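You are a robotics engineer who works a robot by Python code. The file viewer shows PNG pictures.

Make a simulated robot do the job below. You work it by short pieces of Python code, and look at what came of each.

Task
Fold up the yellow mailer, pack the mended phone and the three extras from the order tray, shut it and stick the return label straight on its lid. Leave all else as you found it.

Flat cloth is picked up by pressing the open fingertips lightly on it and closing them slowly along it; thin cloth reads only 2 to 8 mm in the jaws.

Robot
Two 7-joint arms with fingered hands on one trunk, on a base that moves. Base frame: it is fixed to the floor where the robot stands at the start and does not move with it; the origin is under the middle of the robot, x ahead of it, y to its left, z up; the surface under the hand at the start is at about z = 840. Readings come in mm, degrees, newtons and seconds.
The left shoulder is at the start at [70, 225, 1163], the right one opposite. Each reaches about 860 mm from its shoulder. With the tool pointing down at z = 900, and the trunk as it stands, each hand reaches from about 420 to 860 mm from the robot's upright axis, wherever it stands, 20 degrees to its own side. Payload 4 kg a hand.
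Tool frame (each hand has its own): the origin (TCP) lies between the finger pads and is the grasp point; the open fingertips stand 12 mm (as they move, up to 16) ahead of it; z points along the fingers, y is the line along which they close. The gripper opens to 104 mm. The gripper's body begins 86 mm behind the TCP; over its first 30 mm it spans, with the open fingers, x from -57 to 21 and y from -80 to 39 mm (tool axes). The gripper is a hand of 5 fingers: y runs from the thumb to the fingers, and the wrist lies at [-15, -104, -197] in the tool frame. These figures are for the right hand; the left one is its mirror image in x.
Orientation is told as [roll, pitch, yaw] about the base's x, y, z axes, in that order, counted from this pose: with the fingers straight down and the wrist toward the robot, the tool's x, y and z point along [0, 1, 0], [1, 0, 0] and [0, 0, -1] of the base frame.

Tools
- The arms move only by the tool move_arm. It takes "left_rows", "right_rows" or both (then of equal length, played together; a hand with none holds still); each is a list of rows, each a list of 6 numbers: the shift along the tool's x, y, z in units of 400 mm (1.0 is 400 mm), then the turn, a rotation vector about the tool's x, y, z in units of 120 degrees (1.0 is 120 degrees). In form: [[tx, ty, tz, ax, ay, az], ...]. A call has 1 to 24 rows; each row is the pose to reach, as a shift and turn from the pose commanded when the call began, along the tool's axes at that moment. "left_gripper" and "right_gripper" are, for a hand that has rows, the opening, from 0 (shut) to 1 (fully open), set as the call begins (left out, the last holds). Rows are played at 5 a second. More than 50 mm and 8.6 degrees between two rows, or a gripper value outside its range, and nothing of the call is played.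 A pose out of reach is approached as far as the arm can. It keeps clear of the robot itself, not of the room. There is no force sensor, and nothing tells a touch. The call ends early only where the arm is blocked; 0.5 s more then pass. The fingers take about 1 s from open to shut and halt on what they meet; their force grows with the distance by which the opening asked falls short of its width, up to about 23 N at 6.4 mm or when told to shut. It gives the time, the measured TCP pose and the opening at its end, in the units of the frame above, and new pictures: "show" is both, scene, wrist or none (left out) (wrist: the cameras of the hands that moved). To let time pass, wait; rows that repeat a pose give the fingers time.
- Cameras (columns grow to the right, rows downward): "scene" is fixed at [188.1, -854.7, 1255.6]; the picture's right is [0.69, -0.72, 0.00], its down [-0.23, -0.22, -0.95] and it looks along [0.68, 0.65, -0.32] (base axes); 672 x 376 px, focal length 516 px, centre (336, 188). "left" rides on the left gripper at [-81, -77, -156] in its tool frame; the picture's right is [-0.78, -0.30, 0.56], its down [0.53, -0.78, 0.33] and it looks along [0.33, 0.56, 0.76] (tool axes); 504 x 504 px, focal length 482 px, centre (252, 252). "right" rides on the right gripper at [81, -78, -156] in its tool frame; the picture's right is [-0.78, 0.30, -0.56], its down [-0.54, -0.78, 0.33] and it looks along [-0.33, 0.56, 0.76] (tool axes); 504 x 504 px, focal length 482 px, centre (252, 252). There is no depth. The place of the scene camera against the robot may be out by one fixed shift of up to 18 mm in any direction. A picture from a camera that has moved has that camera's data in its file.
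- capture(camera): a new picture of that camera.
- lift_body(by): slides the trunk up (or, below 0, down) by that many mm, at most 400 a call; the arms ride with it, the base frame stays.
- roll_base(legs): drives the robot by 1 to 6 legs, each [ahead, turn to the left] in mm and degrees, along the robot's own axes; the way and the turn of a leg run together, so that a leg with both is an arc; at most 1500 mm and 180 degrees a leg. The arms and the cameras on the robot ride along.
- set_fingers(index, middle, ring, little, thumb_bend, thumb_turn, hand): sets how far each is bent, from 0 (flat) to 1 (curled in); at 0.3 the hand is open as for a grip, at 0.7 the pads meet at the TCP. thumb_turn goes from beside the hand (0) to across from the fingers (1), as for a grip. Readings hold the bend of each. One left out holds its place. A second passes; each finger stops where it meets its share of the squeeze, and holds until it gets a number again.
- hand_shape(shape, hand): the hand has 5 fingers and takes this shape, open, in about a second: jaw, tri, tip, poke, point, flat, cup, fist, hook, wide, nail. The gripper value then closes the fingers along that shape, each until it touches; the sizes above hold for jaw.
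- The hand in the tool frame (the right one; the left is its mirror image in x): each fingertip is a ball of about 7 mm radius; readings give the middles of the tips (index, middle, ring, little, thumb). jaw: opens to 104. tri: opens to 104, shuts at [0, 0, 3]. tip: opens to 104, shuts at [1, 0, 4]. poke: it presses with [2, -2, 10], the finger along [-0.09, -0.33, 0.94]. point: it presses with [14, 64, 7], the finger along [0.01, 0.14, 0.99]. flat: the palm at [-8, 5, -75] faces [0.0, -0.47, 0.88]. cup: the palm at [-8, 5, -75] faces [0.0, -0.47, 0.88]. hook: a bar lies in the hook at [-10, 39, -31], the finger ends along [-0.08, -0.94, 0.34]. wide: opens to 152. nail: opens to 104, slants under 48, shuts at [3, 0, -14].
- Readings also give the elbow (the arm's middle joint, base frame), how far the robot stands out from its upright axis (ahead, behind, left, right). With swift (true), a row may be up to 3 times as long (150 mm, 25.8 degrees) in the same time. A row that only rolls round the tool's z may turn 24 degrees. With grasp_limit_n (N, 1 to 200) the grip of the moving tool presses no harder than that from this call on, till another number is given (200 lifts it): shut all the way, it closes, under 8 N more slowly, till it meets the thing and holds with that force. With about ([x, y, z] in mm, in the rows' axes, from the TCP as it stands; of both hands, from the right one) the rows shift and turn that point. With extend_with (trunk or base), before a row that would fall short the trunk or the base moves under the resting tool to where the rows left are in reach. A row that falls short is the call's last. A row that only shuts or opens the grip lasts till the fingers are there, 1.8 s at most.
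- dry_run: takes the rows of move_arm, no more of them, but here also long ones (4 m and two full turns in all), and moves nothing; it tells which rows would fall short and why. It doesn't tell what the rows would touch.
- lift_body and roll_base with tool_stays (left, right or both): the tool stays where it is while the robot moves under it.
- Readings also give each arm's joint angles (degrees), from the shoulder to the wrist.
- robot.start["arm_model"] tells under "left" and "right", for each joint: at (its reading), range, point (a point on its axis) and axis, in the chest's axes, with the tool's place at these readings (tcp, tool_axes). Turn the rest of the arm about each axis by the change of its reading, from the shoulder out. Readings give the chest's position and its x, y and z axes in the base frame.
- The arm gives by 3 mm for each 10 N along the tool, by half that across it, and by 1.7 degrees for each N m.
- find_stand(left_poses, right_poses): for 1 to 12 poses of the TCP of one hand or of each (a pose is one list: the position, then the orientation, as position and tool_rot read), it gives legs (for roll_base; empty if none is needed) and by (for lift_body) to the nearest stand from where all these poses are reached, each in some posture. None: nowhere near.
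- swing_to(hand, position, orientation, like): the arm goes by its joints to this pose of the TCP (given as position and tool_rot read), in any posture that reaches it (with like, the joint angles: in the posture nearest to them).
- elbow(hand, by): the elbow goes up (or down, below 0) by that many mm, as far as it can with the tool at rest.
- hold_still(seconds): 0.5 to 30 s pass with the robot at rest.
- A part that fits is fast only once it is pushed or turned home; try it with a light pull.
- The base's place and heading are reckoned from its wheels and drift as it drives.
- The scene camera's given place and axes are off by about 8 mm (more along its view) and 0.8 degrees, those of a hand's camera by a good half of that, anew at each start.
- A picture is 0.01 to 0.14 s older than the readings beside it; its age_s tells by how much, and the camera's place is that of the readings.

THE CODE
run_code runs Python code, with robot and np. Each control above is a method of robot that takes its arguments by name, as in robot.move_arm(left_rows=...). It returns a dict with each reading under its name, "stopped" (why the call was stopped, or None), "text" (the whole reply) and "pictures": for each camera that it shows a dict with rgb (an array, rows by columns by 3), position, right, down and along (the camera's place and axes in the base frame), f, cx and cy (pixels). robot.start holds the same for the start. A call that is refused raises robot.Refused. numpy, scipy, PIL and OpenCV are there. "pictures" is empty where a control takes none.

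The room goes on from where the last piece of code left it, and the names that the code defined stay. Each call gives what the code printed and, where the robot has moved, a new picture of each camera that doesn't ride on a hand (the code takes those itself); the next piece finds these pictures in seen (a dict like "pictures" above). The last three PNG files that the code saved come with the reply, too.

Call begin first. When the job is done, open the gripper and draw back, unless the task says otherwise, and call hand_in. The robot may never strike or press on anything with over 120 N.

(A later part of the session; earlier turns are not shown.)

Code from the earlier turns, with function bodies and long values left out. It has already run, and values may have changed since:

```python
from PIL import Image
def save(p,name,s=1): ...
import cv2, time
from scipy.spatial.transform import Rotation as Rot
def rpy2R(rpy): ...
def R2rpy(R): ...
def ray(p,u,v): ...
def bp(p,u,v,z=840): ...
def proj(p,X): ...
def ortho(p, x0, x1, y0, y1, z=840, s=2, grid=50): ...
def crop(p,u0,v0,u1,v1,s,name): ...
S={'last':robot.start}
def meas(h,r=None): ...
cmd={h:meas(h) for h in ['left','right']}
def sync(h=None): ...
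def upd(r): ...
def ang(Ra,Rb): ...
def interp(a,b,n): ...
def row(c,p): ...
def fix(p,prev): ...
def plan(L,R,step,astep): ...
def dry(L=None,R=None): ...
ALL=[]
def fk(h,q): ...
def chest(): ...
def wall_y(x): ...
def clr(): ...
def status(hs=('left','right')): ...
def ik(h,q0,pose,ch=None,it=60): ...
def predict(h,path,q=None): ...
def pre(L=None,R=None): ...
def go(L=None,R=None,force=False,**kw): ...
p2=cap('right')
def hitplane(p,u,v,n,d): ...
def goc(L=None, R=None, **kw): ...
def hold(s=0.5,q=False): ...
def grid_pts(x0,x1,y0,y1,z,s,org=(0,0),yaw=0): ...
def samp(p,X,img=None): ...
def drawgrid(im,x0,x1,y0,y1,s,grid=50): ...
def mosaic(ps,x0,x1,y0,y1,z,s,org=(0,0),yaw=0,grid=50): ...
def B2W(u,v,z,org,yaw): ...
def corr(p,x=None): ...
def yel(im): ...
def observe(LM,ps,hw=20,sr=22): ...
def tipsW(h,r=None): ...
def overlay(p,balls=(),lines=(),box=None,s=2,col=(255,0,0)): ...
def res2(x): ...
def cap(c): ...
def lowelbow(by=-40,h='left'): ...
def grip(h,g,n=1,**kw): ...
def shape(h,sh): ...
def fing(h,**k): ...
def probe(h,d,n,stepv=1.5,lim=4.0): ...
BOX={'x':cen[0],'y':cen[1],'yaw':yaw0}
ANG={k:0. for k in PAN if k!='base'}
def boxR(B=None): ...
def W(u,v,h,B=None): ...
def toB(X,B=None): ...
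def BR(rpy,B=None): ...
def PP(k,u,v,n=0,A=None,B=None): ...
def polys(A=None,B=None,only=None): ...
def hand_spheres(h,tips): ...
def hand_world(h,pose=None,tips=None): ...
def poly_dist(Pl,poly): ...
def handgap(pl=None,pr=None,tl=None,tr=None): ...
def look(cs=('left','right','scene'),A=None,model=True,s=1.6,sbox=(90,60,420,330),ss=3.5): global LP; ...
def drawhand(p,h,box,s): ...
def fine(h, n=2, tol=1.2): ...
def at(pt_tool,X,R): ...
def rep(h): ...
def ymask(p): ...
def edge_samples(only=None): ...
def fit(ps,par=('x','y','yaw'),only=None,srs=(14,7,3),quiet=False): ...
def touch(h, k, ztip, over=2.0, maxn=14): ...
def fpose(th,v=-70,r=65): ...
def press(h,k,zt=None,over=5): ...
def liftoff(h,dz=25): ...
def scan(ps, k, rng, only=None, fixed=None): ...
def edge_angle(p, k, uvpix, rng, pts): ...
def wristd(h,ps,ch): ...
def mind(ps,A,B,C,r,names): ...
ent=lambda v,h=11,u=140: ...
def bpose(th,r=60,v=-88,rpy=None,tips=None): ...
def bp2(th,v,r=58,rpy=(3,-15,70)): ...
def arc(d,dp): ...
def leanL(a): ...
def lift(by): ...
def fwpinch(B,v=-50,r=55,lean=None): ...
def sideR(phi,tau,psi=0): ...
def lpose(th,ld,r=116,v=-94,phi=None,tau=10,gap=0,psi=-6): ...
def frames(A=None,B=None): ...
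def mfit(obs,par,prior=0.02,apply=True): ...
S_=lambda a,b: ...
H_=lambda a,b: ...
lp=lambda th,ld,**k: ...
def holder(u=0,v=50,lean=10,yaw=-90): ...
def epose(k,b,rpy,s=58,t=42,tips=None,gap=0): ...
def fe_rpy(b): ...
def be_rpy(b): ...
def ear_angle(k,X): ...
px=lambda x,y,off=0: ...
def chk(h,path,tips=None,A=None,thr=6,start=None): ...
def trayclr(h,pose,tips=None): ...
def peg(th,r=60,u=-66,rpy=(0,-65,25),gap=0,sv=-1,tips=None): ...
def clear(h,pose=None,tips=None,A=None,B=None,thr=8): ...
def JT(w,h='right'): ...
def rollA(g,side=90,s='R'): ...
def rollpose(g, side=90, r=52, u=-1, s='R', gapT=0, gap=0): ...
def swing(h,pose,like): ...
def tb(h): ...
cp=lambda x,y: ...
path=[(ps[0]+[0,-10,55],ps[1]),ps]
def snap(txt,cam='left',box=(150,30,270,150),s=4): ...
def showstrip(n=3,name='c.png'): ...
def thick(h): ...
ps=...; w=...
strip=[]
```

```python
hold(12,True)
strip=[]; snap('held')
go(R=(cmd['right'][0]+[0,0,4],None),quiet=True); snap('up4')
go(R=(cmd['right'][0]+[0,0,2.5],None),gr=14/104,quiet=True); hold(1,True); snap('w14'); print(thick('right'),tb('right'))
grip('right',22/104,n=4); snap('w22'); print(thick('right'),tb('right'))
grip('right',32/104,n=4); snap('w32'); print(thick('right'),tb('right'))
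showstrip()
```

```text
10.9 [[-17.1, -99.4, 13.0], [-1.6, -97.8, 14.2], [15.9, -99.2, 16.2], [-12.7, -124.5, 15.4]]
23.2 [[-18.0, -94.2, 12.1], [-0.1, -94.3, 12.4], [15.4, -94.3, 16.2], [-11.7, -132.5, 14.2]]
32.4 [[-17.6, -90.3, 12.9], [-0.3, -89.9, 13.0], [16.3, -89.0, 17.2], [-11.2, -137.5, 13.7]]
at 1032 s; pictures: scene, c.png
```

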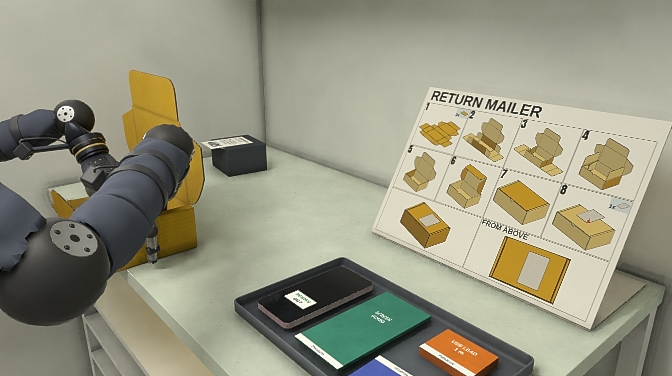

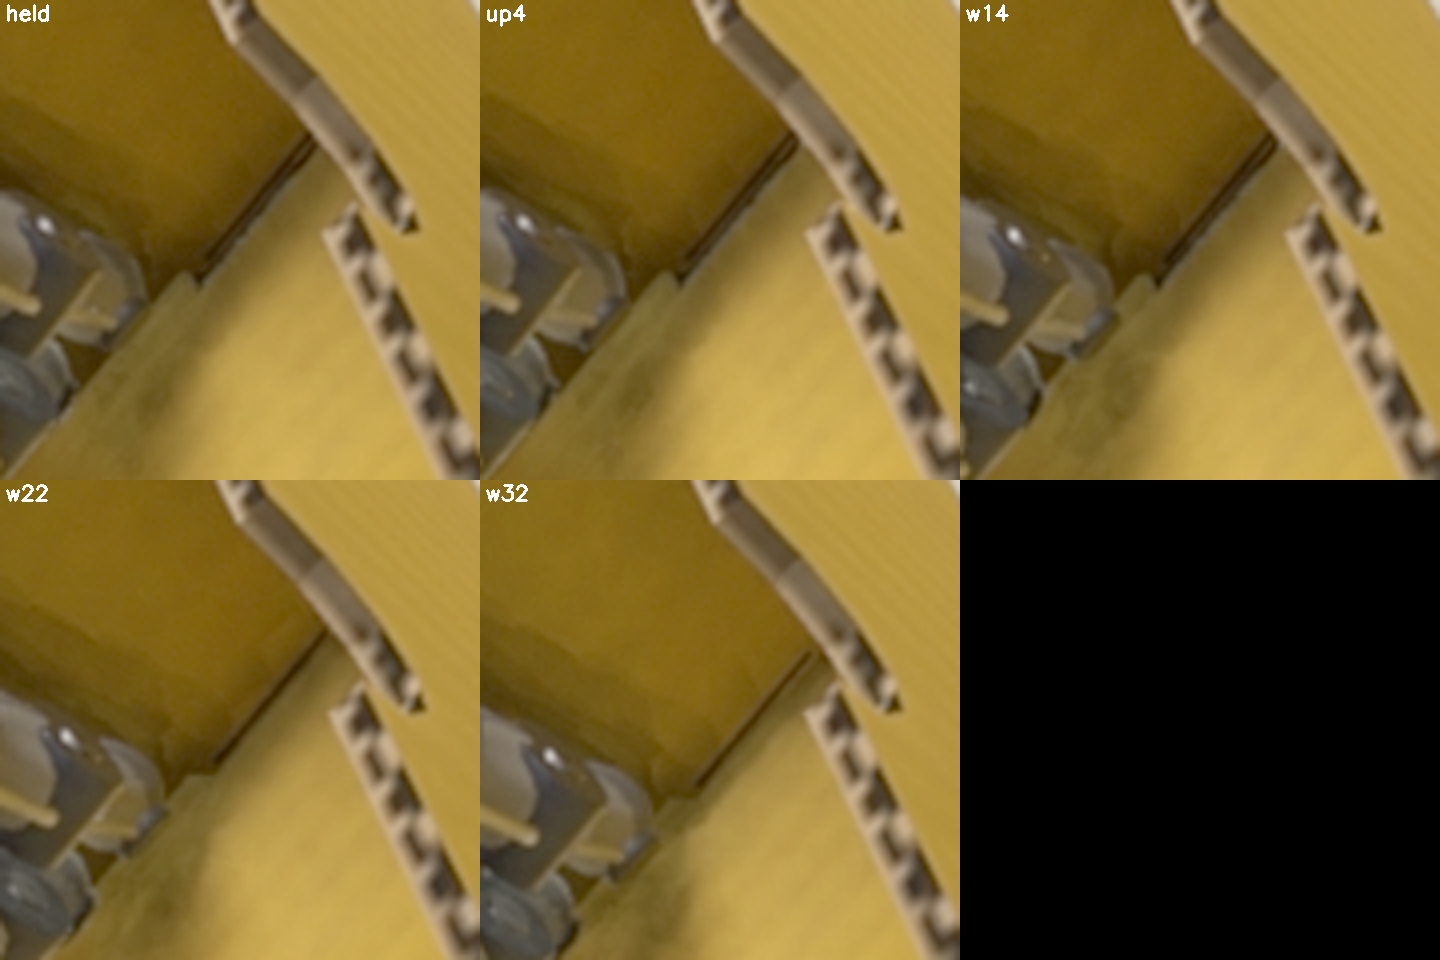

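```python
def ispic(v): return isinstance(v,dict) and 'rgb' in v and 'position' in v
found=[]
for k,v in list(globals().items()):
    if ispic(v): found.append((k,v))
    elif isinstance(v,(list,tuple)):
        for i,x in enumerate(v):
            if ispic(x): found.append(('%s[%d]'%(k,i),x))
    elif isinstance(v,dict):
        for i,x in v.items():
            if ispic(x): found.append(('%s[%s]'%(k,i),x))
Xc=np.array([950,-400,960.])
for k,p in found:
    uv=proj(p,Xc); d=(Xc-p['position'])@p['along']
    print(k,p['rgb'].shape,np.round(uv),round(d))
import os; print(os.listdir('.'))
```

```text
914
ALL[175] (376, 672, 3) [447. 188.] 914
ALL[176] (504, 504, 3) [-205.   74.] 496
ALL[177] (504, 504, 3) [3327. 2643.] 57
ALL[178] (504, 504, 3) [-204.   74.] 497
ALL[179] (504, 504, 3) [3316. 2635.] 58
ALL[180] (376, 672, 3) [447. 188.] 914
ALL[181] (376, 672, 3) [447. 188.] 914
ALL[182] (504, 504, 3) [-107.  133.] 576
ALL[183] (504, 504, 3) [3031. 2215.] 67
ALL[184] (504, 504, 3) [-104.  132.] 577
ALL[185] (504, 504, 3) [3042. 2220.] 67
ALL[186] (376, 672, 3) [447. 188.] 914
ALL[187] (376, 672, 3) [447. 188.] 914
ALL[188] (504, 504, 3) [-106.  130.] 575
ALL[189] (504, 504, 3) [-106.  130.] 575
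ALL[190] (376, 672, 3) [447. 188.] 914
ALL[191] (376, 672, 3) [447. 188.] 914
ALL[192] (504, 504, 3) [ 179. -160.] 654
ALL[193] (504, 504, 3) [720. 217.] 561
ALL[194] (376, 672, 3) [447. 188.] 914
ALL[195] (376, 672, 3) [447. 188.] 914
ALL[196] (504, 504, 3) [ 179. -160.] 654
ALL[197] (504, 504, 3) [643.  85.] 539
ALL[198] (376, 672, 3) [447. 188.] 914
ALL[199] (504, 504, 3) [ 179. -161.] 653
ALL[200] (504, 504, 3) [584. 312.] 551
ALL[201] (504, 504, 3) [ 179. -161.] 653
ALL[202] (504, 504, 3) [584. 312.] 551
ALL[203] (376, 672, 3) [447. 188.] 914
ALL[204] (376, 672, 3) [447. 188.] 914
ALL[205] (504, 504, 3) [ 157. -156.] 608
ALL[206] (504, 504, 3) [510. 239.] 504
ALL[207] (376, 672, 3) [447. 188.] 914
ALL[208] (504, 504, 3) [-40. 242.] 631
ALL[209] (504, 504, 3) [-40. 242.] 631
ALL[210] (504, 504, 3) [ 36436. -50785.] 3
ALL[211] (376, 672, 3) [447. 188.] 914
ALL[212] (376, 672, 3) [447. 188.] 914
ALL[213] (504, 504, 3) [-40. 242.] 631
ALL[214] (504, 504, 3) [-39. 244.] 631
ALL[215] (504, 504, 3) [ 1983. -1237.] 92
ALL[216] (376, 672, 3) [447. 188.] 914
ALL[217] (376, 672, 3) [447. 188.] 914
ALL[218] (504, 504, 3) [-35. 248.] 635
ALL[219] (504, 504, 3) [1752. -882.] 115
ALL[220] (376, 672, 3) [447. 188.] 914
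ALL[221] (376, 672, 3) [447. 188.] 914
ALL[222] (504, 504, 3) [1616. -680.] 135
ALL[223] (376, 672, 3) [447. 188.] 914
ALL[224] (504, 504, 3) [1463. -511.] 161
ALL[225] (376, 672, 3) [447. 188.] 914
ALL[226] (376, 672, 3) [447. 188.] 914
ALL[227] (504, 504, 3) [-41. 245.] 629
ALL[228] (504, 504, 3) [622. 217.] 428
ALL[229] (504, 504, 3) [-42. 245.] 629
ALL[230] (504, 504, 3) [623. 217.] 428
ALL[231] (376, 672, 3) [447. 188.] 914
ALL[232] (376, 672, 3) [447. 188.] 914
ALL[233] (504, 504, 3) [568. 388.] 520
ALL[234] (504, 504, 3) [569. 388.] 520
ALL[235] (376, 672, 3) [447. 188.] 914
ALL[236] (504, 504, 3) [1381. -519.] 173
ALL[237] (376, 672, 3) [447. 188.] 914
ALL[238] (376, 672, 3) [447. 188.] 914
ALL[239] (504, 504, 3) [568. 379.] 536
ALL[240] (504, 504, 3) [572. 377.] 534
ALL[241] (376, 672, 3) [447. 188.] 914
ALL[242] (376, 672, 3) [447. 188.] 914
ALL[243] (504, 504, 3) [-176.  193.] 558
ALL[244] (504, 504, 3) [-179.  193.] 556
ALL[245] (504, 504, 3) [1458. 1017.] 183
ALL[246] (376, 672, 3) [447. 188.] 914
ALL[247] (504, 504, 3) [-176.  192.] 558
ALL[248] (504, 504, 3) [1457. 1017.] 183
ALL[249] (376, 672, 3) [447. 188.] 914
ALL[250] (504, 504, 3) [-176.  192.] 558
ALL[251] (504, 504, 3) [989. 637.] 298
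ALL[252] (376, 672, 3) [447. 188.] 914
ALL[253] (504, 504, 3) [-175.  192.] 558
ALL[254] (504, 504, 3) [1813. 1198.] 102
ALL[255] (376, 672, 3) [447. 188.] 914
ALL[256] (504, 504, 3) [-179.  195.] 556
ALL[257] (504, 504, 3) [1626. 1102.] 138
ALL[258] (376, 672, 3) [447. 188.] 914
ALL[259] (504, 504, 3) [-179.  195.] 556
ALL[260] (504, 504, 3) [1626. 1102.] 138
ALL[261] (376, 672, 3) [447. 188.] 914
ALL[262] (504, 504, 3) [-176.  193.] 559
ALL[263] (504, 504, 3) [1355.  912.] 189
ALL[264] (376, 672, 3) [447. 188.] 914
ALL[265] (504, 504, 3) [-176.  193.] 559
ALL[266] (504, 504, 3) [1355.  912.] 189
ALL[267] (376, 672, 3) [447. 188.] 914
ALL[268] (504, 504, 3) [-176.  193.] 559
ALL[269] (504, 504, 3) [1132.  809.] 211
ALL[270] (376, 672, 3) [447. 188.] 914
ALL[271] (504, 504, 3) [-176.  193.] 559
ALL[272] (504, 504, 3) [1132.  809.] 211
ALL[273] (376, 672, 3) [447. 188.] 914
ALL[274] (504, 504, 3) [-176.  192.] 559
ALL[275] (504, 504, 3) [460. 357.] 698
ALL[276] (376, 672, 3) [447. 188.] 914
ALL[277] (504, 504, 3) [-176.  192.] 559
ALL[278] (504, 504, 3) [471. 312.] 675
ALL[279] (376, 672, 3) [447. 188.] 914
ALL[280] (504, 504, 3) [-172.  191.] 561
ALL[281] (504, 504, 3) [459. 352.] 657
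ALL[282] (376, 672, 3) [447. 188.] 914
ALL[283] (504, 504, 3) [-174.  192.] 559
ALL[284] (504, 504, 3) [479. 383.] 644
ALL[285] (376, 672, 3) [447. 188.] 914
ALL[286] (504, 504, 3) [-174.  192.] 559
ALL[287] (504, 504, 3) [479. 383.] 644
ALL[288] (376, 672, 3) [447. 188.] 914
ALL[289] (504, 504, 3) [-177.  196.] 558
ALL[290] (504, 504, 3) [447. 371.] 693
ALL[291] (376, 672, 3) [447. 188.] 914
ALL[292] (504, 504, 3) [-177.  196.] 558
ALL[293] (504, 504, 3) [447. 371.] 693
ALL[294] (376, 672, 3) [447. 188.] 914
ALL[295] (504, 504, 3) [-176.  193.] 559
ALL[296] (504, 504, 3) [4319. 3672.] 48
ALL[297] (376, 672, 3) [447. 188.] 914
ALL[298] (504, 504, 3) [-178.  194.] 556
ALL[299] (504, 504, 3) [3323. 3863.] 55
ALL[300] (376, 672, 3) [447. 188.] 914
ALL[301] (504, 504, 3) [-175.  195.] 558
ALL[302] (504, 504, 3) [1797. 2560.] 95
ALL[303] (376, 672, 3) [447. 188.] 914
ALL[304] (504, 504, 3) [-179.  192.] 556
ALL[305] (504, 504, 3) [1520. 2299.] 110
ALL[306] (376, 672, 3) [447. 188.] 914
ALL[307] (504, 504, 3) [-175.  194.] 560
ALL[308] (504, 504, 3) [1532. 2313.] 109
ALL[309] (376, 672, 3) [447. 188.] 914
ALL[310] (504, 504, 3) [-175.  193.] 558
ALL[311] (504, 504, 3) [1525. 2285.] 110
ALL[312] (376, 672, 3) [447. 188.] 914
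ALL[313] (504, 504, 3) [-182.  192.] 554
ALL[314] (504, 504, 3) [1744. 2484.] 99
ALL[315] (376, 672, 3) [447. 188.] 914
ALL[316] (504, 504, 3) [-176.  195.] 558
ALL[317] (504, 504, 3) [1012. 1671.] 165
ALL[318] (376, 672, 3) [447. 188.] 914
ALL[319] (504, 504, 3) [-175.  194.] 559
ALL[320] (504, 504, 3) [694. 595.] 434
ALL[321] (376, 672, 3) [447. 188.] 914
ALL[322] (504, 504, 3) [-175.  194.] 559
ALL[323] (504, 504, 3) [694. 595.] 434
ALL[324] (376, 672, 3) [447. 188.] 914
ALL[325] (504, 504, 3) [-175.  192.] 559
ALL[326] (504, 504, 3) [2005. 2762.] 87
ALL[327] (376, 672, 3) [447. 188.] 914
ALL[328] (504, 504, 3) [-176.  192.] 559
ALL[329] (504, 504, 3) [-177.  192.] 558
ALL[330] (504, 504, 3) [-174.  194.] 559
ALL[331] (504, 504, 3) [-175.  195.] 559
ALL[332] (504, 504, 3) [-174.  194.] 559
ALL[333] (504, 504, 3) [-174.  194.] 559
ALL[334] (504, 504, 3) [-175.  195.] 559
ALL[335] (504, 504, 3) [-174.  194.] 560
ALL[336] (504, 504, 3) [-176.  195.] 558
ALL[337] (504, 504, 3) [-174.  192.] 560
ALL[338] (504, 504, 3) [-174.  192.] 560
ALL[339] (504, 504, 3) [-175.  191.] 560
ALL[340] (504, 504, 3) [-175.  191.] 559
ALL[341] (504, 504, 3) [-176.  195.] 559
ALL[342] (504, 504, 3) [-175.  194.] 559
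ALL[343] (504, 504, 3) [-175.  195.] 559
pl (504, 504, 3) [ 962. -480.] 306
p2 (504, 504, 3) [ 93. 107.] 419
p3 (504, 504, 3) [ 180. -105.] 468
CAL[0] (504, 504, 3) [ 828. -713.] 304
CAL[1] (504, 504, 3) [351.  87.] 565
CAL[2] (504, 504, 3) [470. 294.] 548
CAL[3] (504, 504, 3) [493. 538.] 484
CAL[4] (504, 504, 3) [715. 850.] 283
CAL[5] (504, 504, 3) [540. 343.] 465
CAL[6] (504, 504, 3) [469. 438.] 426
CAL[7] (504, 504, 3) [487. 209.] 571
CAL[8] (504, 504, 3) [562. 242.] 492
CAL[9] (504, 504, 3) [ 535. -441.] 406
CAL[10] (504, 504, 3) [340. -84.] 638
CAL[11] (504, 504, 3) [ 350. -192.] 514
CAL[12] (504, 504, 3) [ 760. -503.] 301
CAL[13] (504, 504, 3) [ 408. -461.] 372
CAL[14] (504, 504, 3) [ 962. -480.] 306
CAL[15] (376, 672, 3) [447. 188.] 914
CAL[16] (376, 672, 3) [447. 188.] 914
pr (504, 504, 3) [370.  74.] 552
sc (376, 672, 3) [451. 183.] 906
LP[left] (504, 504, 3) [-180.  192.] 556
LP[right] (504, 504, 3) [2215. 3054.] 79
LP[scene] (376, 672, 3) [451. 183.] 906
sp (376, 672, 3) [451. 183.] 906
rp (504, 504, 3) [1758. -754.] 124
pr_ (504, 504, 3) [1019.  653.] 288
pl_ (504, 504, 3) [-181.  192.] 554
['now.json', '.link', '.new', 'a.png', '.mark', 'c.png', 's.png', 'h.png', 'scene.png', '.shown', 'd.png', 'printed.txt', 'left.png', 'pics', 'b.png', 'right.png']
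at 1032 s; pictures: none, as the robot has not moved
```

```python
scs=[p['rgb'] for p in ALL if p['rgb'].shape[0]==376]
med=np.median(np.stack([s[80:335,365:672] for s in scs]),0)
big=cv2.resize(med.astype(np.float32),None,fx=5,fy=5,interpolation=cv2.INTER_LANCZOS4)
big=np.clip(big+1.0*(big-cv2.GaussianBlur(big,(0,0),4)),0,255).astype(np.uint8)
Image.fromarray(big).save('c.png')
best=[]
Xc=bp(ALL[-1] if ALL[-1]['rgb'].shape[0]==376 else LP['scene'],415,180,960)
print(Xc)
for i,p in enumerate(ALL):
    if p['rgb'].shape[0]==504:
        uv=proj(p,Xc); d=(Xc-p['position'])@p['along']
        if d>50 and 20<uv[0]<484 and 20<uv[1]<484: best.append((round(d),i,uv.round().tolist()))
print(sorted(best)[:10])
Image.fromarray(cv2.resize(p2['rgb'],None,fx=2.5,fy=2.5,interpolation=cv2.INTER_CUBIC)).save('d.png')
```

```text
[ 920.80248606 -343.90789113  960.        ]
[(407, 11, [421.0, 405.0]), (456, 41, [473.0, 299.0]), (456, 44, [473.0, 299.0]), (484, 206, [472.0, 203.0]), (517, 21, [329.0, 55.0]), (528, 7, [435.0, 263.0]), (530, 2, [310.0, 70.0]), (537, 12, [454.0, 201.0]), (570, 4, [148.0, 348.0]), (622, 284, [449.0, 361.0])]
at 1032 s; pictures: c.png, d.png
```

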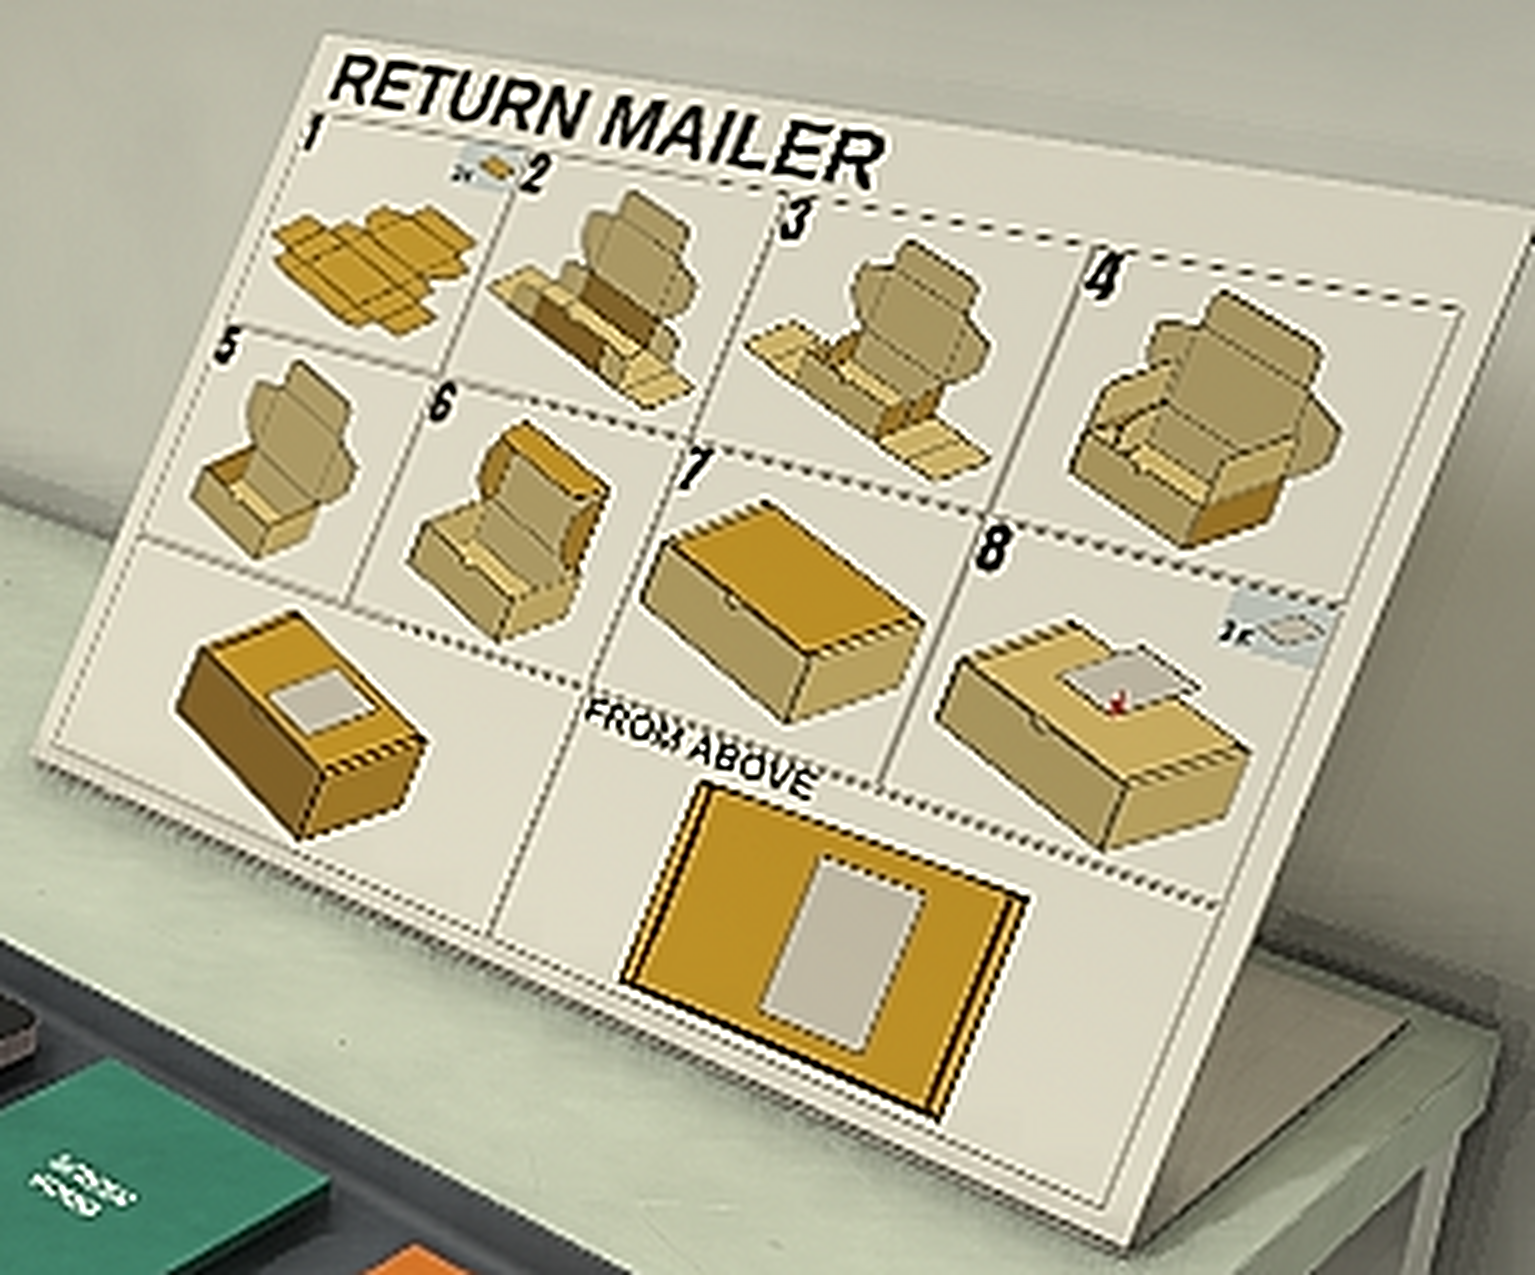

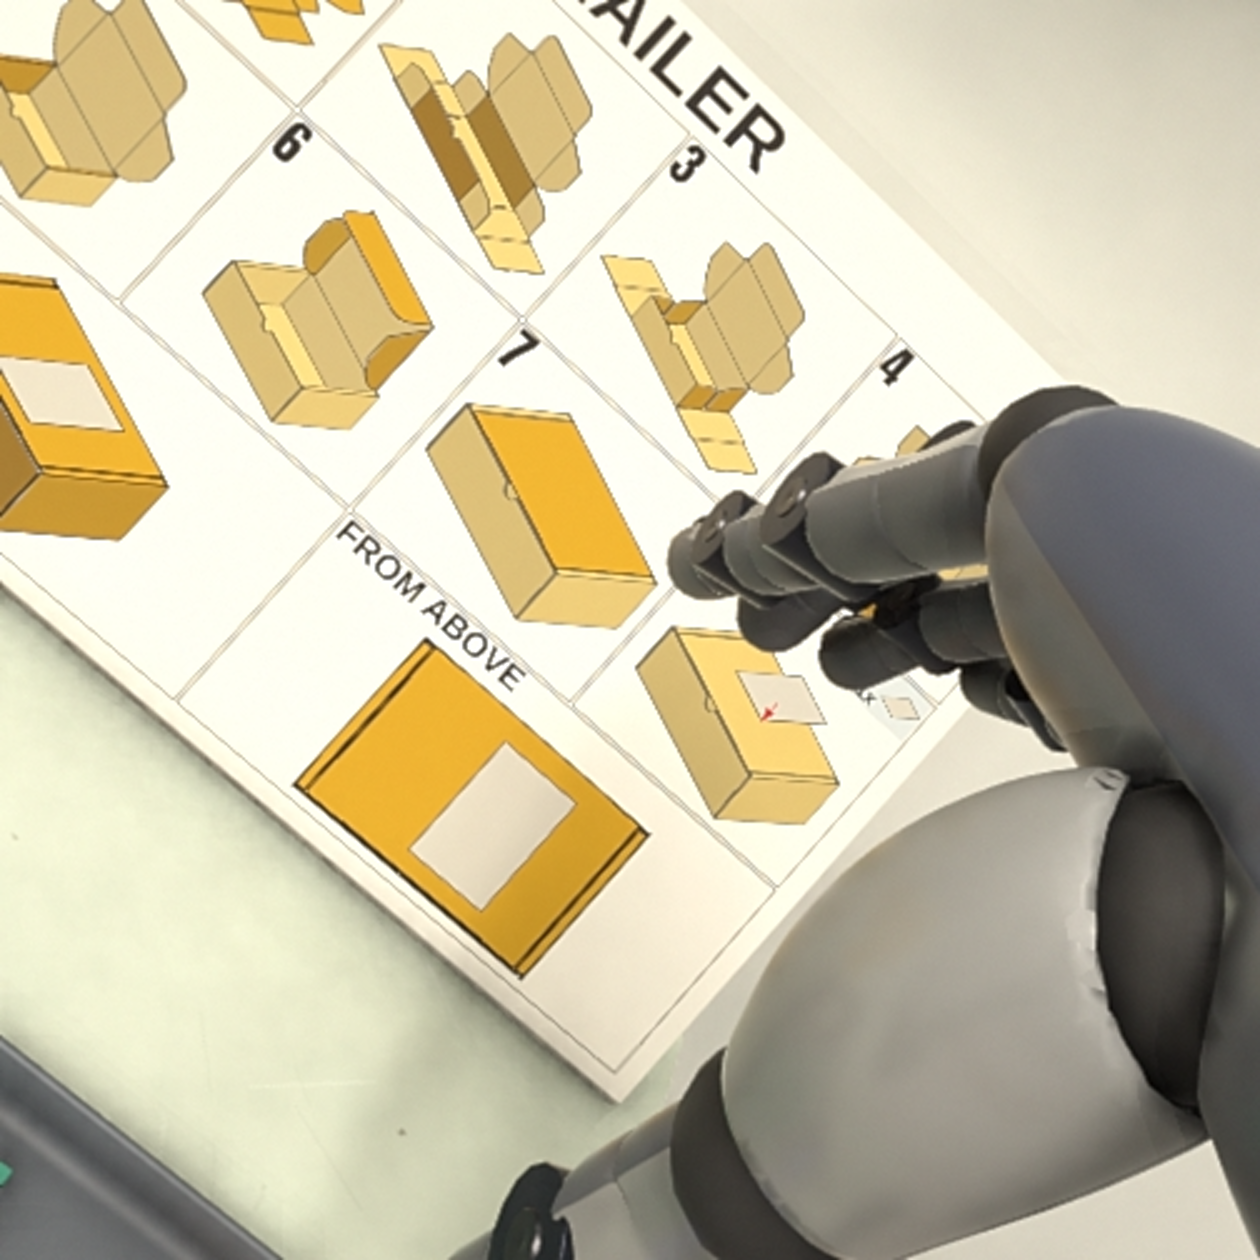

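```python
def enh(ims,box,s=12,g=0.6):
    ref=ims[0].astype(np.float32).mean(-1)[box[1]:box[3],box[0]:box[2]]; acc=[]
    for im in ims:
        a=im.astype(np.float32); sh,_=cv2.phaseCorrelate(ref,a.mean(-1)[box[1]:box[3],box[0]:box[2]])
        M=np.float32([[s,0,-s*(box[0]+sh[0])+(s-1)/2],[0,s,-s*(box[1]+sh[1])+(s-1)/2]])
        acc.append(cv2.warpAffine(a,M,((box[2]-box[0])*s,(box[3]-box[1])*s),flags=cv2.INTER_CUBIC))
    m=np.clip(np.mean(acc,0),0,255); return np.clip(255*(m/200.)**g,0,255).astype(np.uint8)
bx=(185,55,245,115)
a=enh([ALL[i]['rgb'] for i in (333,334,335,336,337,338,339,340)],bx)
b=enh([ALL[i]['rgb'] for i in (330,)],bx)
Image.fromarray(np.hstack([a,b])).save('c.png')
p=ALL[335]; print('cam',toB(p['position']).round())
# flat tab picture and bare slot
cands=[(round(float((PP('inR',38,-280,0,rollA(0,0))-p['position'])@p['along'])),i) for i,p in enumerate(ALL[:283]) if p['rgb'].shape[0]==504 and i>255 and (lambda uv:0<uv[0]<504 and 0<uv[1]<504)(proj(p,PP('inR',38,-280,0,rollA(0,0))))]
print(cands)
a=overlay(ALL[263],box=(0,340,220,480),s=5); b=enh([ALL[i]['rgb'] for i in (274,277,280)],(180,35,250,105),s=10)
Image.fromarray(np.hstack([a,b])).save('d.png')
```

```text
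cam [-115.  116.  150.]
[(395, 256), (395, 259), (396, 262), (396, 265), (396, 268), (173, 269), (396, 271), (173, 272), (396, 274), (350, 275), (396, 277), (304, 278), (396, 280), (286, 281)]
at 1032 s; pictures: c.png, d.png
```

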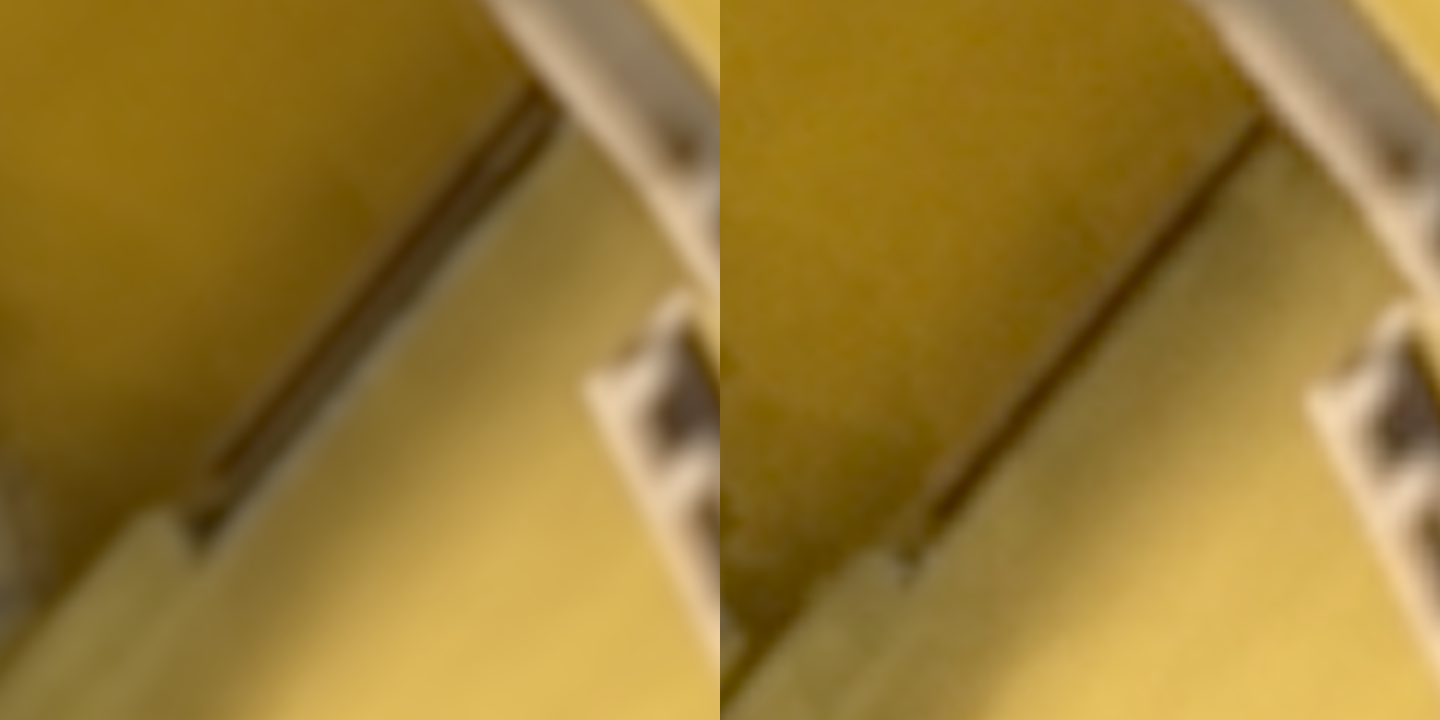

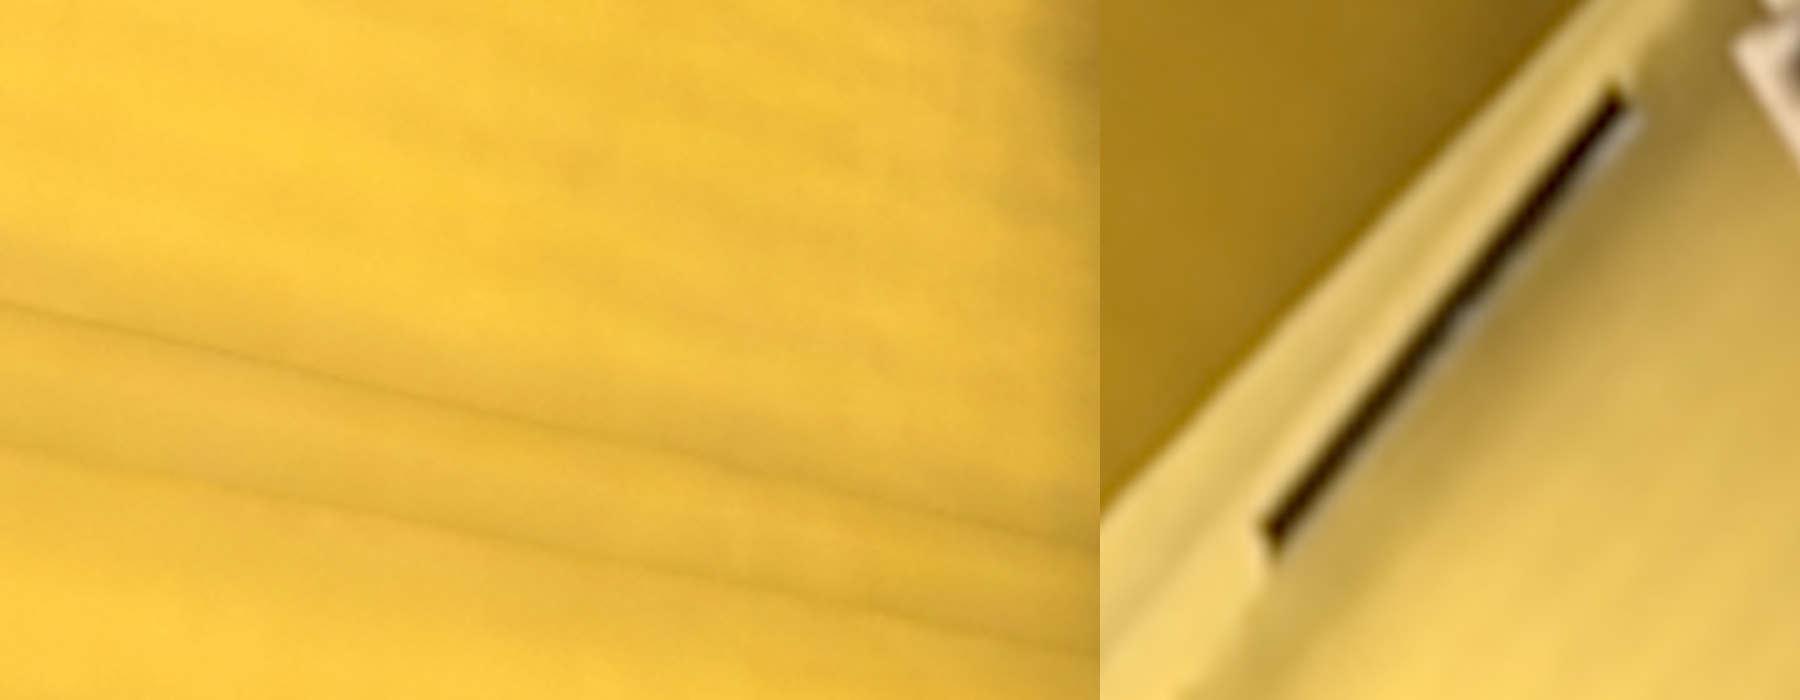

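```python
BOX['y']+=2.5
ps,w,tau=rollpose(178,r=62,gapT=0)
go(R=ps,gr=10/104,step=3,quiet=True); hold(1,True); print(thick('right'),tb('right'))
ANG.update(rollA(180,89)); ANG['feR']=ANG['beR']=90
liftoff('left',15); sync('left')
go(L=(cmd['left'][0]+[0,0,95],None))
shape('left','poke'); hold(1,True)
PK=np.array(S['last']['left_fingertips']); print(PK)
for u in (-50,-60):
  for rpy in [(0,-10,0),(0,-25,0),(0,-25,-15),(0,-40,-15),(0,-25,-30),(0,-40,-30),(0,-25,15)]:
    pl_=at(PK[0],W(u,-112,86),BR(list(rpy))); q,e,el,wr=ik('left',S['last']['left_joint angles'],pl_)
    print(u,rpy,handgap(pl_,None,PK,None),clear('left',pl_,PK,thr=6),q.round(),round(e),el.round())
look(sbox=(20,100,260,330),ss=4)
```

```text
5.2 [[-17.9, -101.4, 18.1], [-0.9, -101.7, 17.5], [15.5, -100.6, 22.2], [-12.4, -121.7, 19.8]]
left pos [553.5  79.3 957.1] rpy [  9.8   0.2 -95.6] w 92.6 err [-1.1  2.  -0.4] 0.2° J [ 38  23 -31 102  68 -91 -53]
  elbows [ 322.  343. 1011.] [ 318. -385. 1028.] wallclr 82 chest [ 5.00e+01 -1.00e+00  1.24e+03] t 1036.3
[[ -1.9   1.6   3.6]
 [  8.9  -4.1 -47.5]
 [ 25.1  -8.1 -54.9]
 [ 36.8  -8.7 -61.1]
 [ -5.9  -2.8 -40.6]]
-50 (0, -10, 0) (-9, 'i2', 'palm') {'feR': ('i3', 2.5), 'sideR': ('i3', 2.9), 'spR': ('i3', 0.5), 'inR': ('i3', 0.5)} [ 13.  -9. -48. 114. -28. -92.  34.] 0 [204. 156. 928.]
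-50 (0, -25, 0) (1, 'i2', 'palm') {'feR': ('i3', 2.5), 'sideR': ('i3', 2.9), 'spR': ('i3', 0.5), 'inR': ('i3', 0.5)} [ -6. -14. -44. 116. -47. -66.  29.] 0 [100. 129. 925.]
-50 (0, -25, -15) (-2, 'm1', 'palm') {'feR': ('i3', 2.5), 'sideR': ('i3', 2.9), 'spR': ('i3', 0.5), 'inR': ('i3', 0.5)} [ -4.  -8. -40. 121. -25. -62.  14.] 0 [114. 164. 916.]
-50 (0, -40, -15) (9, 'i2', 'palm') {'feR': ('i3', 2.5), 'sideR': ('i3', 2.9), 'spR': ('i3', 0.5), 'inR': ('i3', 0.5)} [-22. -18. -31. 119. -21. -30.  -5.] 0 [ 22. 115. 945.]
-50 (0, -25, -30) (-4, 'm1', 'palm') {'feR': ('i3', 2.5), 'sideR': ('i3', 2.9), 'spR': ('i3', 0.5), 'inR': ('i3', 0.5)} [  1.  -1. -36. 122.  -1. -62.   1.] 0 [143. 205. 911.]
-50 (0, -40, -30) (8, 'm1', 'palm') {'feR': ('i3', 2.5), 'sideR': ('i3', 2.9), 'spR': ('i3', 0.5), 'inR': ('i3', 0.5)} [-12.  -5. -28. 121.   8. -37. -18.] 0 [ 68. 185. 917.]
-50 (0, -25, 15) (1, 'i2', 'palm') {'feR': ('i3', 2.5), 'sideR': ('i3', 2.9), 'spR': ('i3', 0.5), 'inR': ('i3', 0.5)} [ -5. -19. -48. 109. -64. -74.  44.] 0 [108. 101. 934.]
-60 (0, -10, 0) (-3, 'm1', 'palm') {'feR': ('i3', 2.7), 'sideR': ('i3', 2.9), 'spR': ('i3', 0.5), 'inR': ('i3', 0.5)} [ 11.  -9. -49. 116. -29. -93.  34.] 0 [197. 158. 926.]
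-60 (0, -25, 0) (9, 'm1', 'palm') {'feR': ('i3', 2.7), 'sideR': ('i3', 2.9), 'spR': ('i3', 0.5), 'inR': ('i3', 0.5)} [ -8. -14. -45. 118. -48. -66.  29.] 0 [ 92. 131. 925.]
-60 (0, -25, -15) (6, 'm1', 'palm') {'feR': ('i3', 2.7), 'sideR': ('i3', 2.9), 'spR': ('i3', 0.5), 'inR': ('i3', 0.5)} [ -6.  -8. -41. 122. -26. -62.  14.] 0 [104. 166. 916.]
-60 (0, -40, -15) (19, 'm1', 'palm') {'feR': ('i3', 2.7), 'sideR': ('i3', 2.9), 'spR': ('i3', 0.5), 'inR': ('i3', 0.5)} [-24. -17. -31. 121. -22. -29.  -5.] 0 [ 11. 117. 948.]
-60 (0, -25, -30) (4, 'm1', 'palm') {'feR': ('i3', 2.7), 'sideR': ('i3', 2.9), 'spR': ('i3', 0.5), 'inR': ('i3', 0.5)} [ -1.  -1. -36. 124.  -2. -62.   1.] 0 [134. 207. 911.]
-60 (0, -40, -30) (16, 'm1', 'palm') {'feR': ('i3', 2.7), 'sideR': ('i3', 2.9), 'spR': ('i3', 0.5), 'inR': ('i3', 0.5)} [-14.  -5. -29. 122.   7. -37. -18.] 0 [ 58. 187. 918.]
-60 (0, -25, 15) (10, 'i2', 'palm') {'feR': ('i3', 2.7), 'sideR': ('i3', 2.9), 'spR': ('i3', 0.5), 'inR': ('i3', 0.5)} [ -6. -19. -49. 110. -65. -74.  44.] 0 [ 99. 103. 934.]
at 1039 s; pictures: scene, s.png, h.png
```

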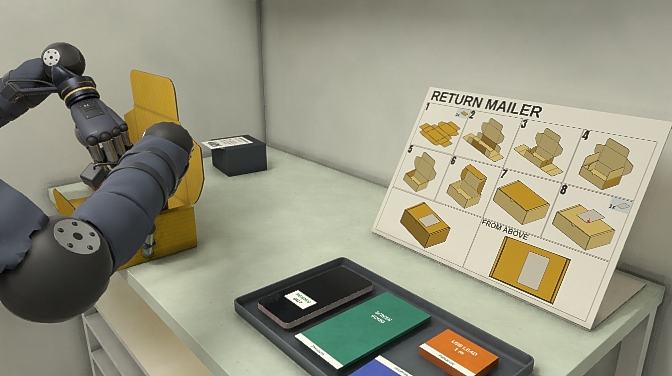

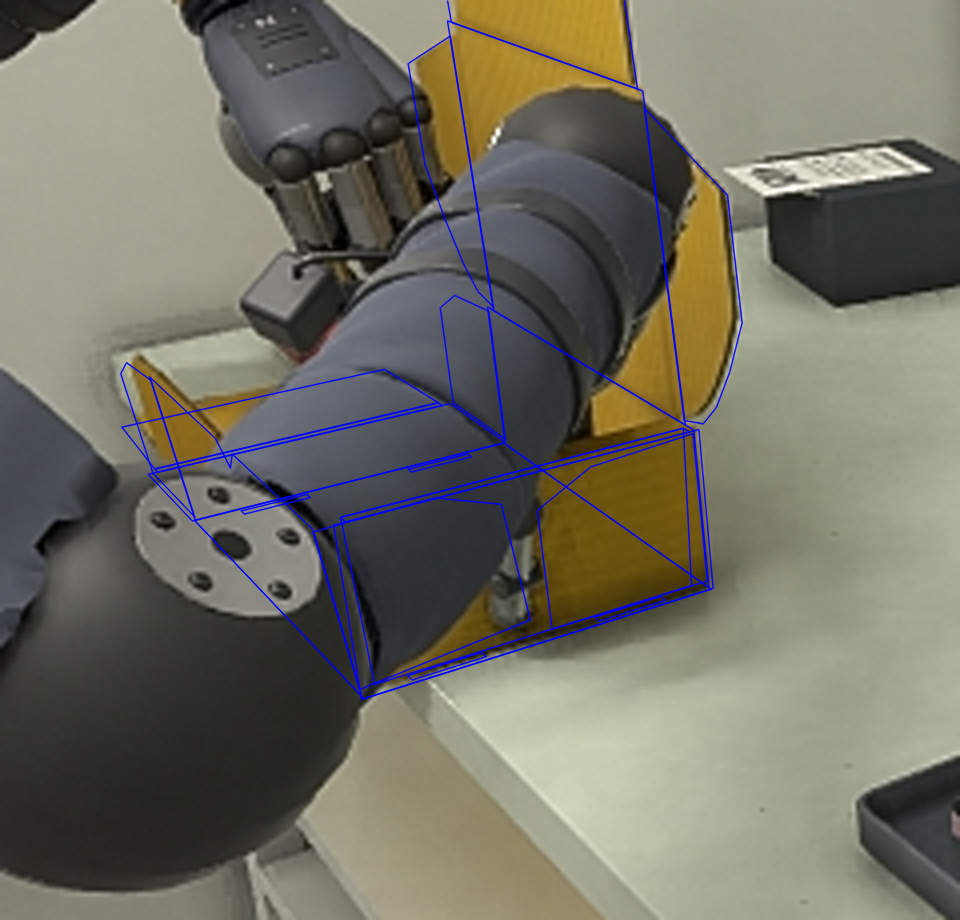

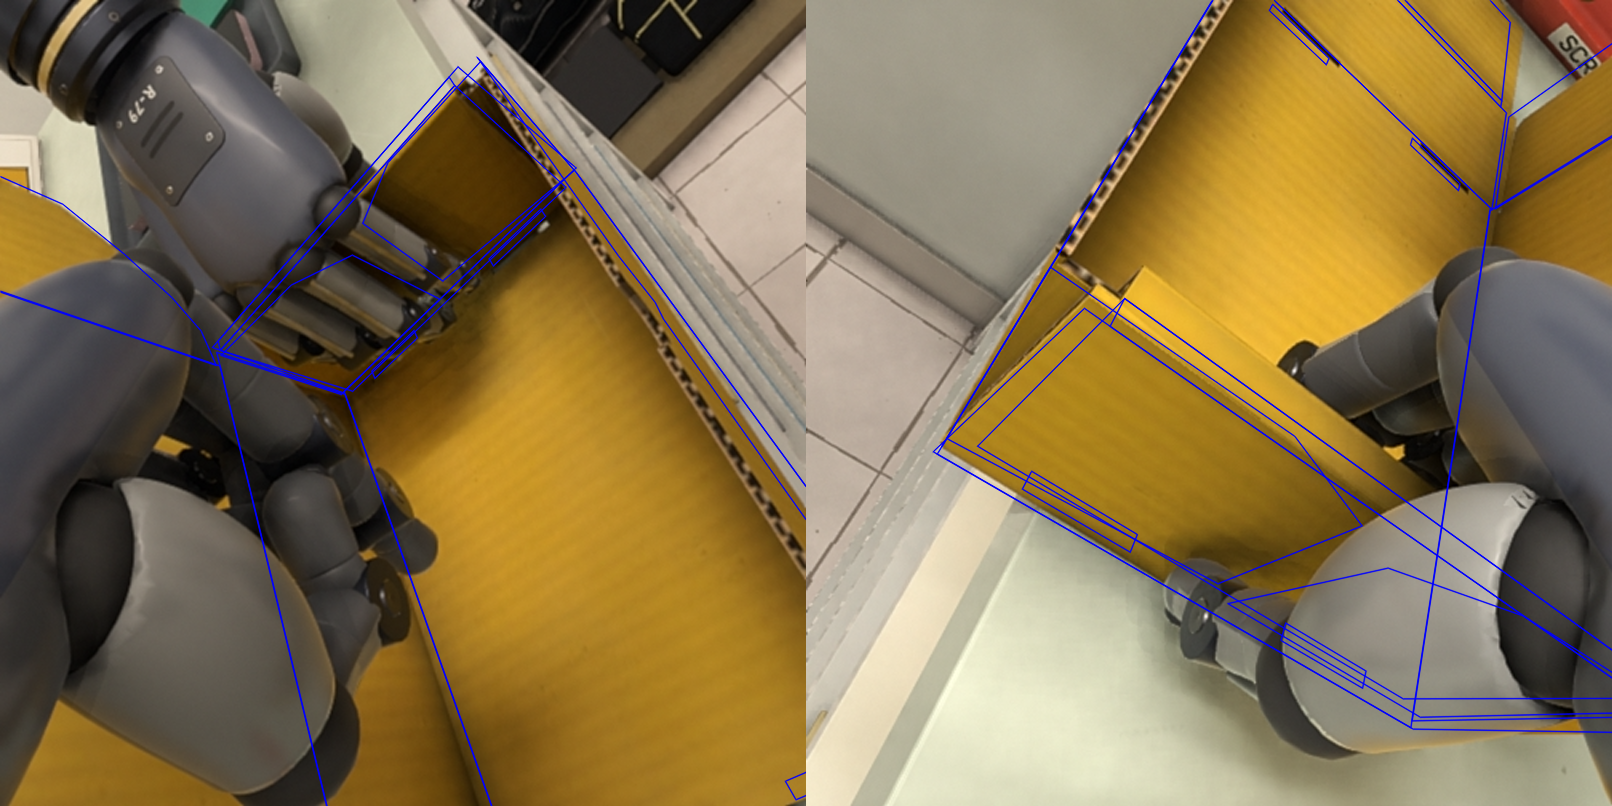

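```python
fit(list(LP.values()),par=('x','y','yaw','front','back'))
def camtool(h):
    p=cap(h); P,R=meas(h); return R.T@(p['position']-P), R.T@np.stack([p['right'],p['down'],p['along']],1)
CT={h:camtool(h) for h in ('left','right')}
def viewposes(h,cam,tgt,tips,n=3,pix=None,minc=15,q0=None):
    c,Rc=CT[h]; d=(tgt-cam)/np.linalg.norm(tgt-cam); out=[]; q0=S['last'][h+'_joint angles'] if q0 is None else q0
    pix=pix or [(252,100),(380,120),(420,250),(330,200),(420,420),(120,70)]
    for px in pix:
        if h=='right': px=(504-px[0],px[1])
        dt=Rc@np.array([(px[0]-252)/482,(px[1]-252)/482,1]); dt/=np.linalg.norm(dt)
        R0=Rot.align_vectors([d],[dt])[0].as_matrix()
        for a in range(0,360,15):
            R=Rot.from_rotvec(d*np.radians(a)).as_matrix()@R0; ps=(cam-R@c,R)
            cl=clear(h,ps,tips,thr=100); m=min([v[1] for v in cl.values()]+[100]); g=(handgap(ps,None,tips,None) if h=='left' else handgap(None,ps,None,tips))[0]
            if min(m,g)<minc: continue
            q,e,el,wr=ik(h,q0,ps)
            if e>1 or ang(chest()[1]@fk(h,q)[1],R)>2: continue
            if h=='left' and wall_y(el[0])-el[1]-75<30: continue
            out.append((ang(R,meas(h)[1]),px,ps,m,g,q))
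    out.sort(key=lambda o:o[0])
    for o in out[:n]: print(round(o[0]),o[1],o[2][0].round(),np.round(R2rpy(o[2][1])),round(o[3]),o[4],o[5].round())
    return out
print('tab'); V1=viewposes('left',W(-55,-25,130),W(-40,-110,0),PK)
print('spine'); V2=viewposes('left',W(-200,-105,105),W(-73,-113,77),PK)
```

```text
fit {'x': 562.4, 'y': 39.1, 'yaw': -6.2, 'front': 83.6, 'back': 90.0} n [94, 73, 258] med 0.91
tab
172 (380, 120) [ 424. -103.  854.] [-8. 73. 81.] 24 45 [  73.   24. -115.  109.   55.  -31. -172.]
173 (380, 120) [418. -84. 841.] [-30.  69.  47.] 21 45 [ -2. -10. -19. 108.  24. -96.  96.]
177 (420, 250) [441. -68. 819.] [-16.  58.  73.] 20 45 [  72.   22. -115.  108.   49.  -46. -172.]
spine
83 (420, 420) [ 509. -135.  894.] [  68.   59. -102.] 28 18 [ 44.  -2. -89.  97.  -2. -87. -62.]
117 (420, 250) [ 510. -144.  918.] [151.  76. -34.] 27 18 [  53.   -7. -108.   91.  -12.  -95.  -70.]
135 (380, 120) [ 503. -158.  948.] [-174.   62.   -6.] 46 24 [  56.  -10. -118.   89.  -22.  -99.  -73.]
at 1039 s; pictures: none, as the robot has not moved
```

```python
sync('left')
Rp=BR([0,-36,-30])
path=[at(PK[0],W(-60,0,140),BR([5,-15,-60])),at(PK[0],W(-100,-70,125),Rp),at(PK[0],W(-80,-110,105),Rp),at(PK[0],W(-62,-112,95),Rp)]
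print(chk('left',path,PK,thr=12)); pre(L=path); dry(L=path)
go(L=path,step=20); fine('left'); rep('left')
look(sbox=(20,100,260,330),ss=4,model=False)
```

```text
{'hand': (19, 'i2', 'palm'), 'spR': ('i3', 9.5), 'inR': ('i3', 9.5), 'feR': ('i3', 11.5), 'sideR': ('i3', 10.8)}
pred left J [ -9.  -1. -32. 125.   3. -45.  -8.] maxerr 0.0 elbow [ 88. 210. 912.] minwallclr 78
every row is in reach
left fingertips at the last pose, as now bent (base frame): [[489.0, -67.0, 939.0], [468.0, -38.0, 977.0], [471.0, -21.0, 981.0], [475.0, -8.0, 985.0], [463.0, -53.0, 973.0]]
left pos [487.6 -64.3 940.8] rpy [  0.3 -36.  -36.6] w 0.0 err [ 0.6 -2.3  0.3] 0.3° J [  2  12 -43 124  -6 -46  15]
  elbows [142. 276. 915.] [ 318. -385. 1028.] wallclr 166 chest [ 5.000e+01 -1.000e+00  1.241e+03] t 1042.6
left tips box [[-62.5, -111.4, 95.2], [-90.2, -100.4, 128.4]] tool [-1.9, 1.6, 3.6] [-5.9, -2.8, -40.6] lag [-0.5  0.6  0.2]
at 1044 s; pictures: scene, s.png, h.png
```

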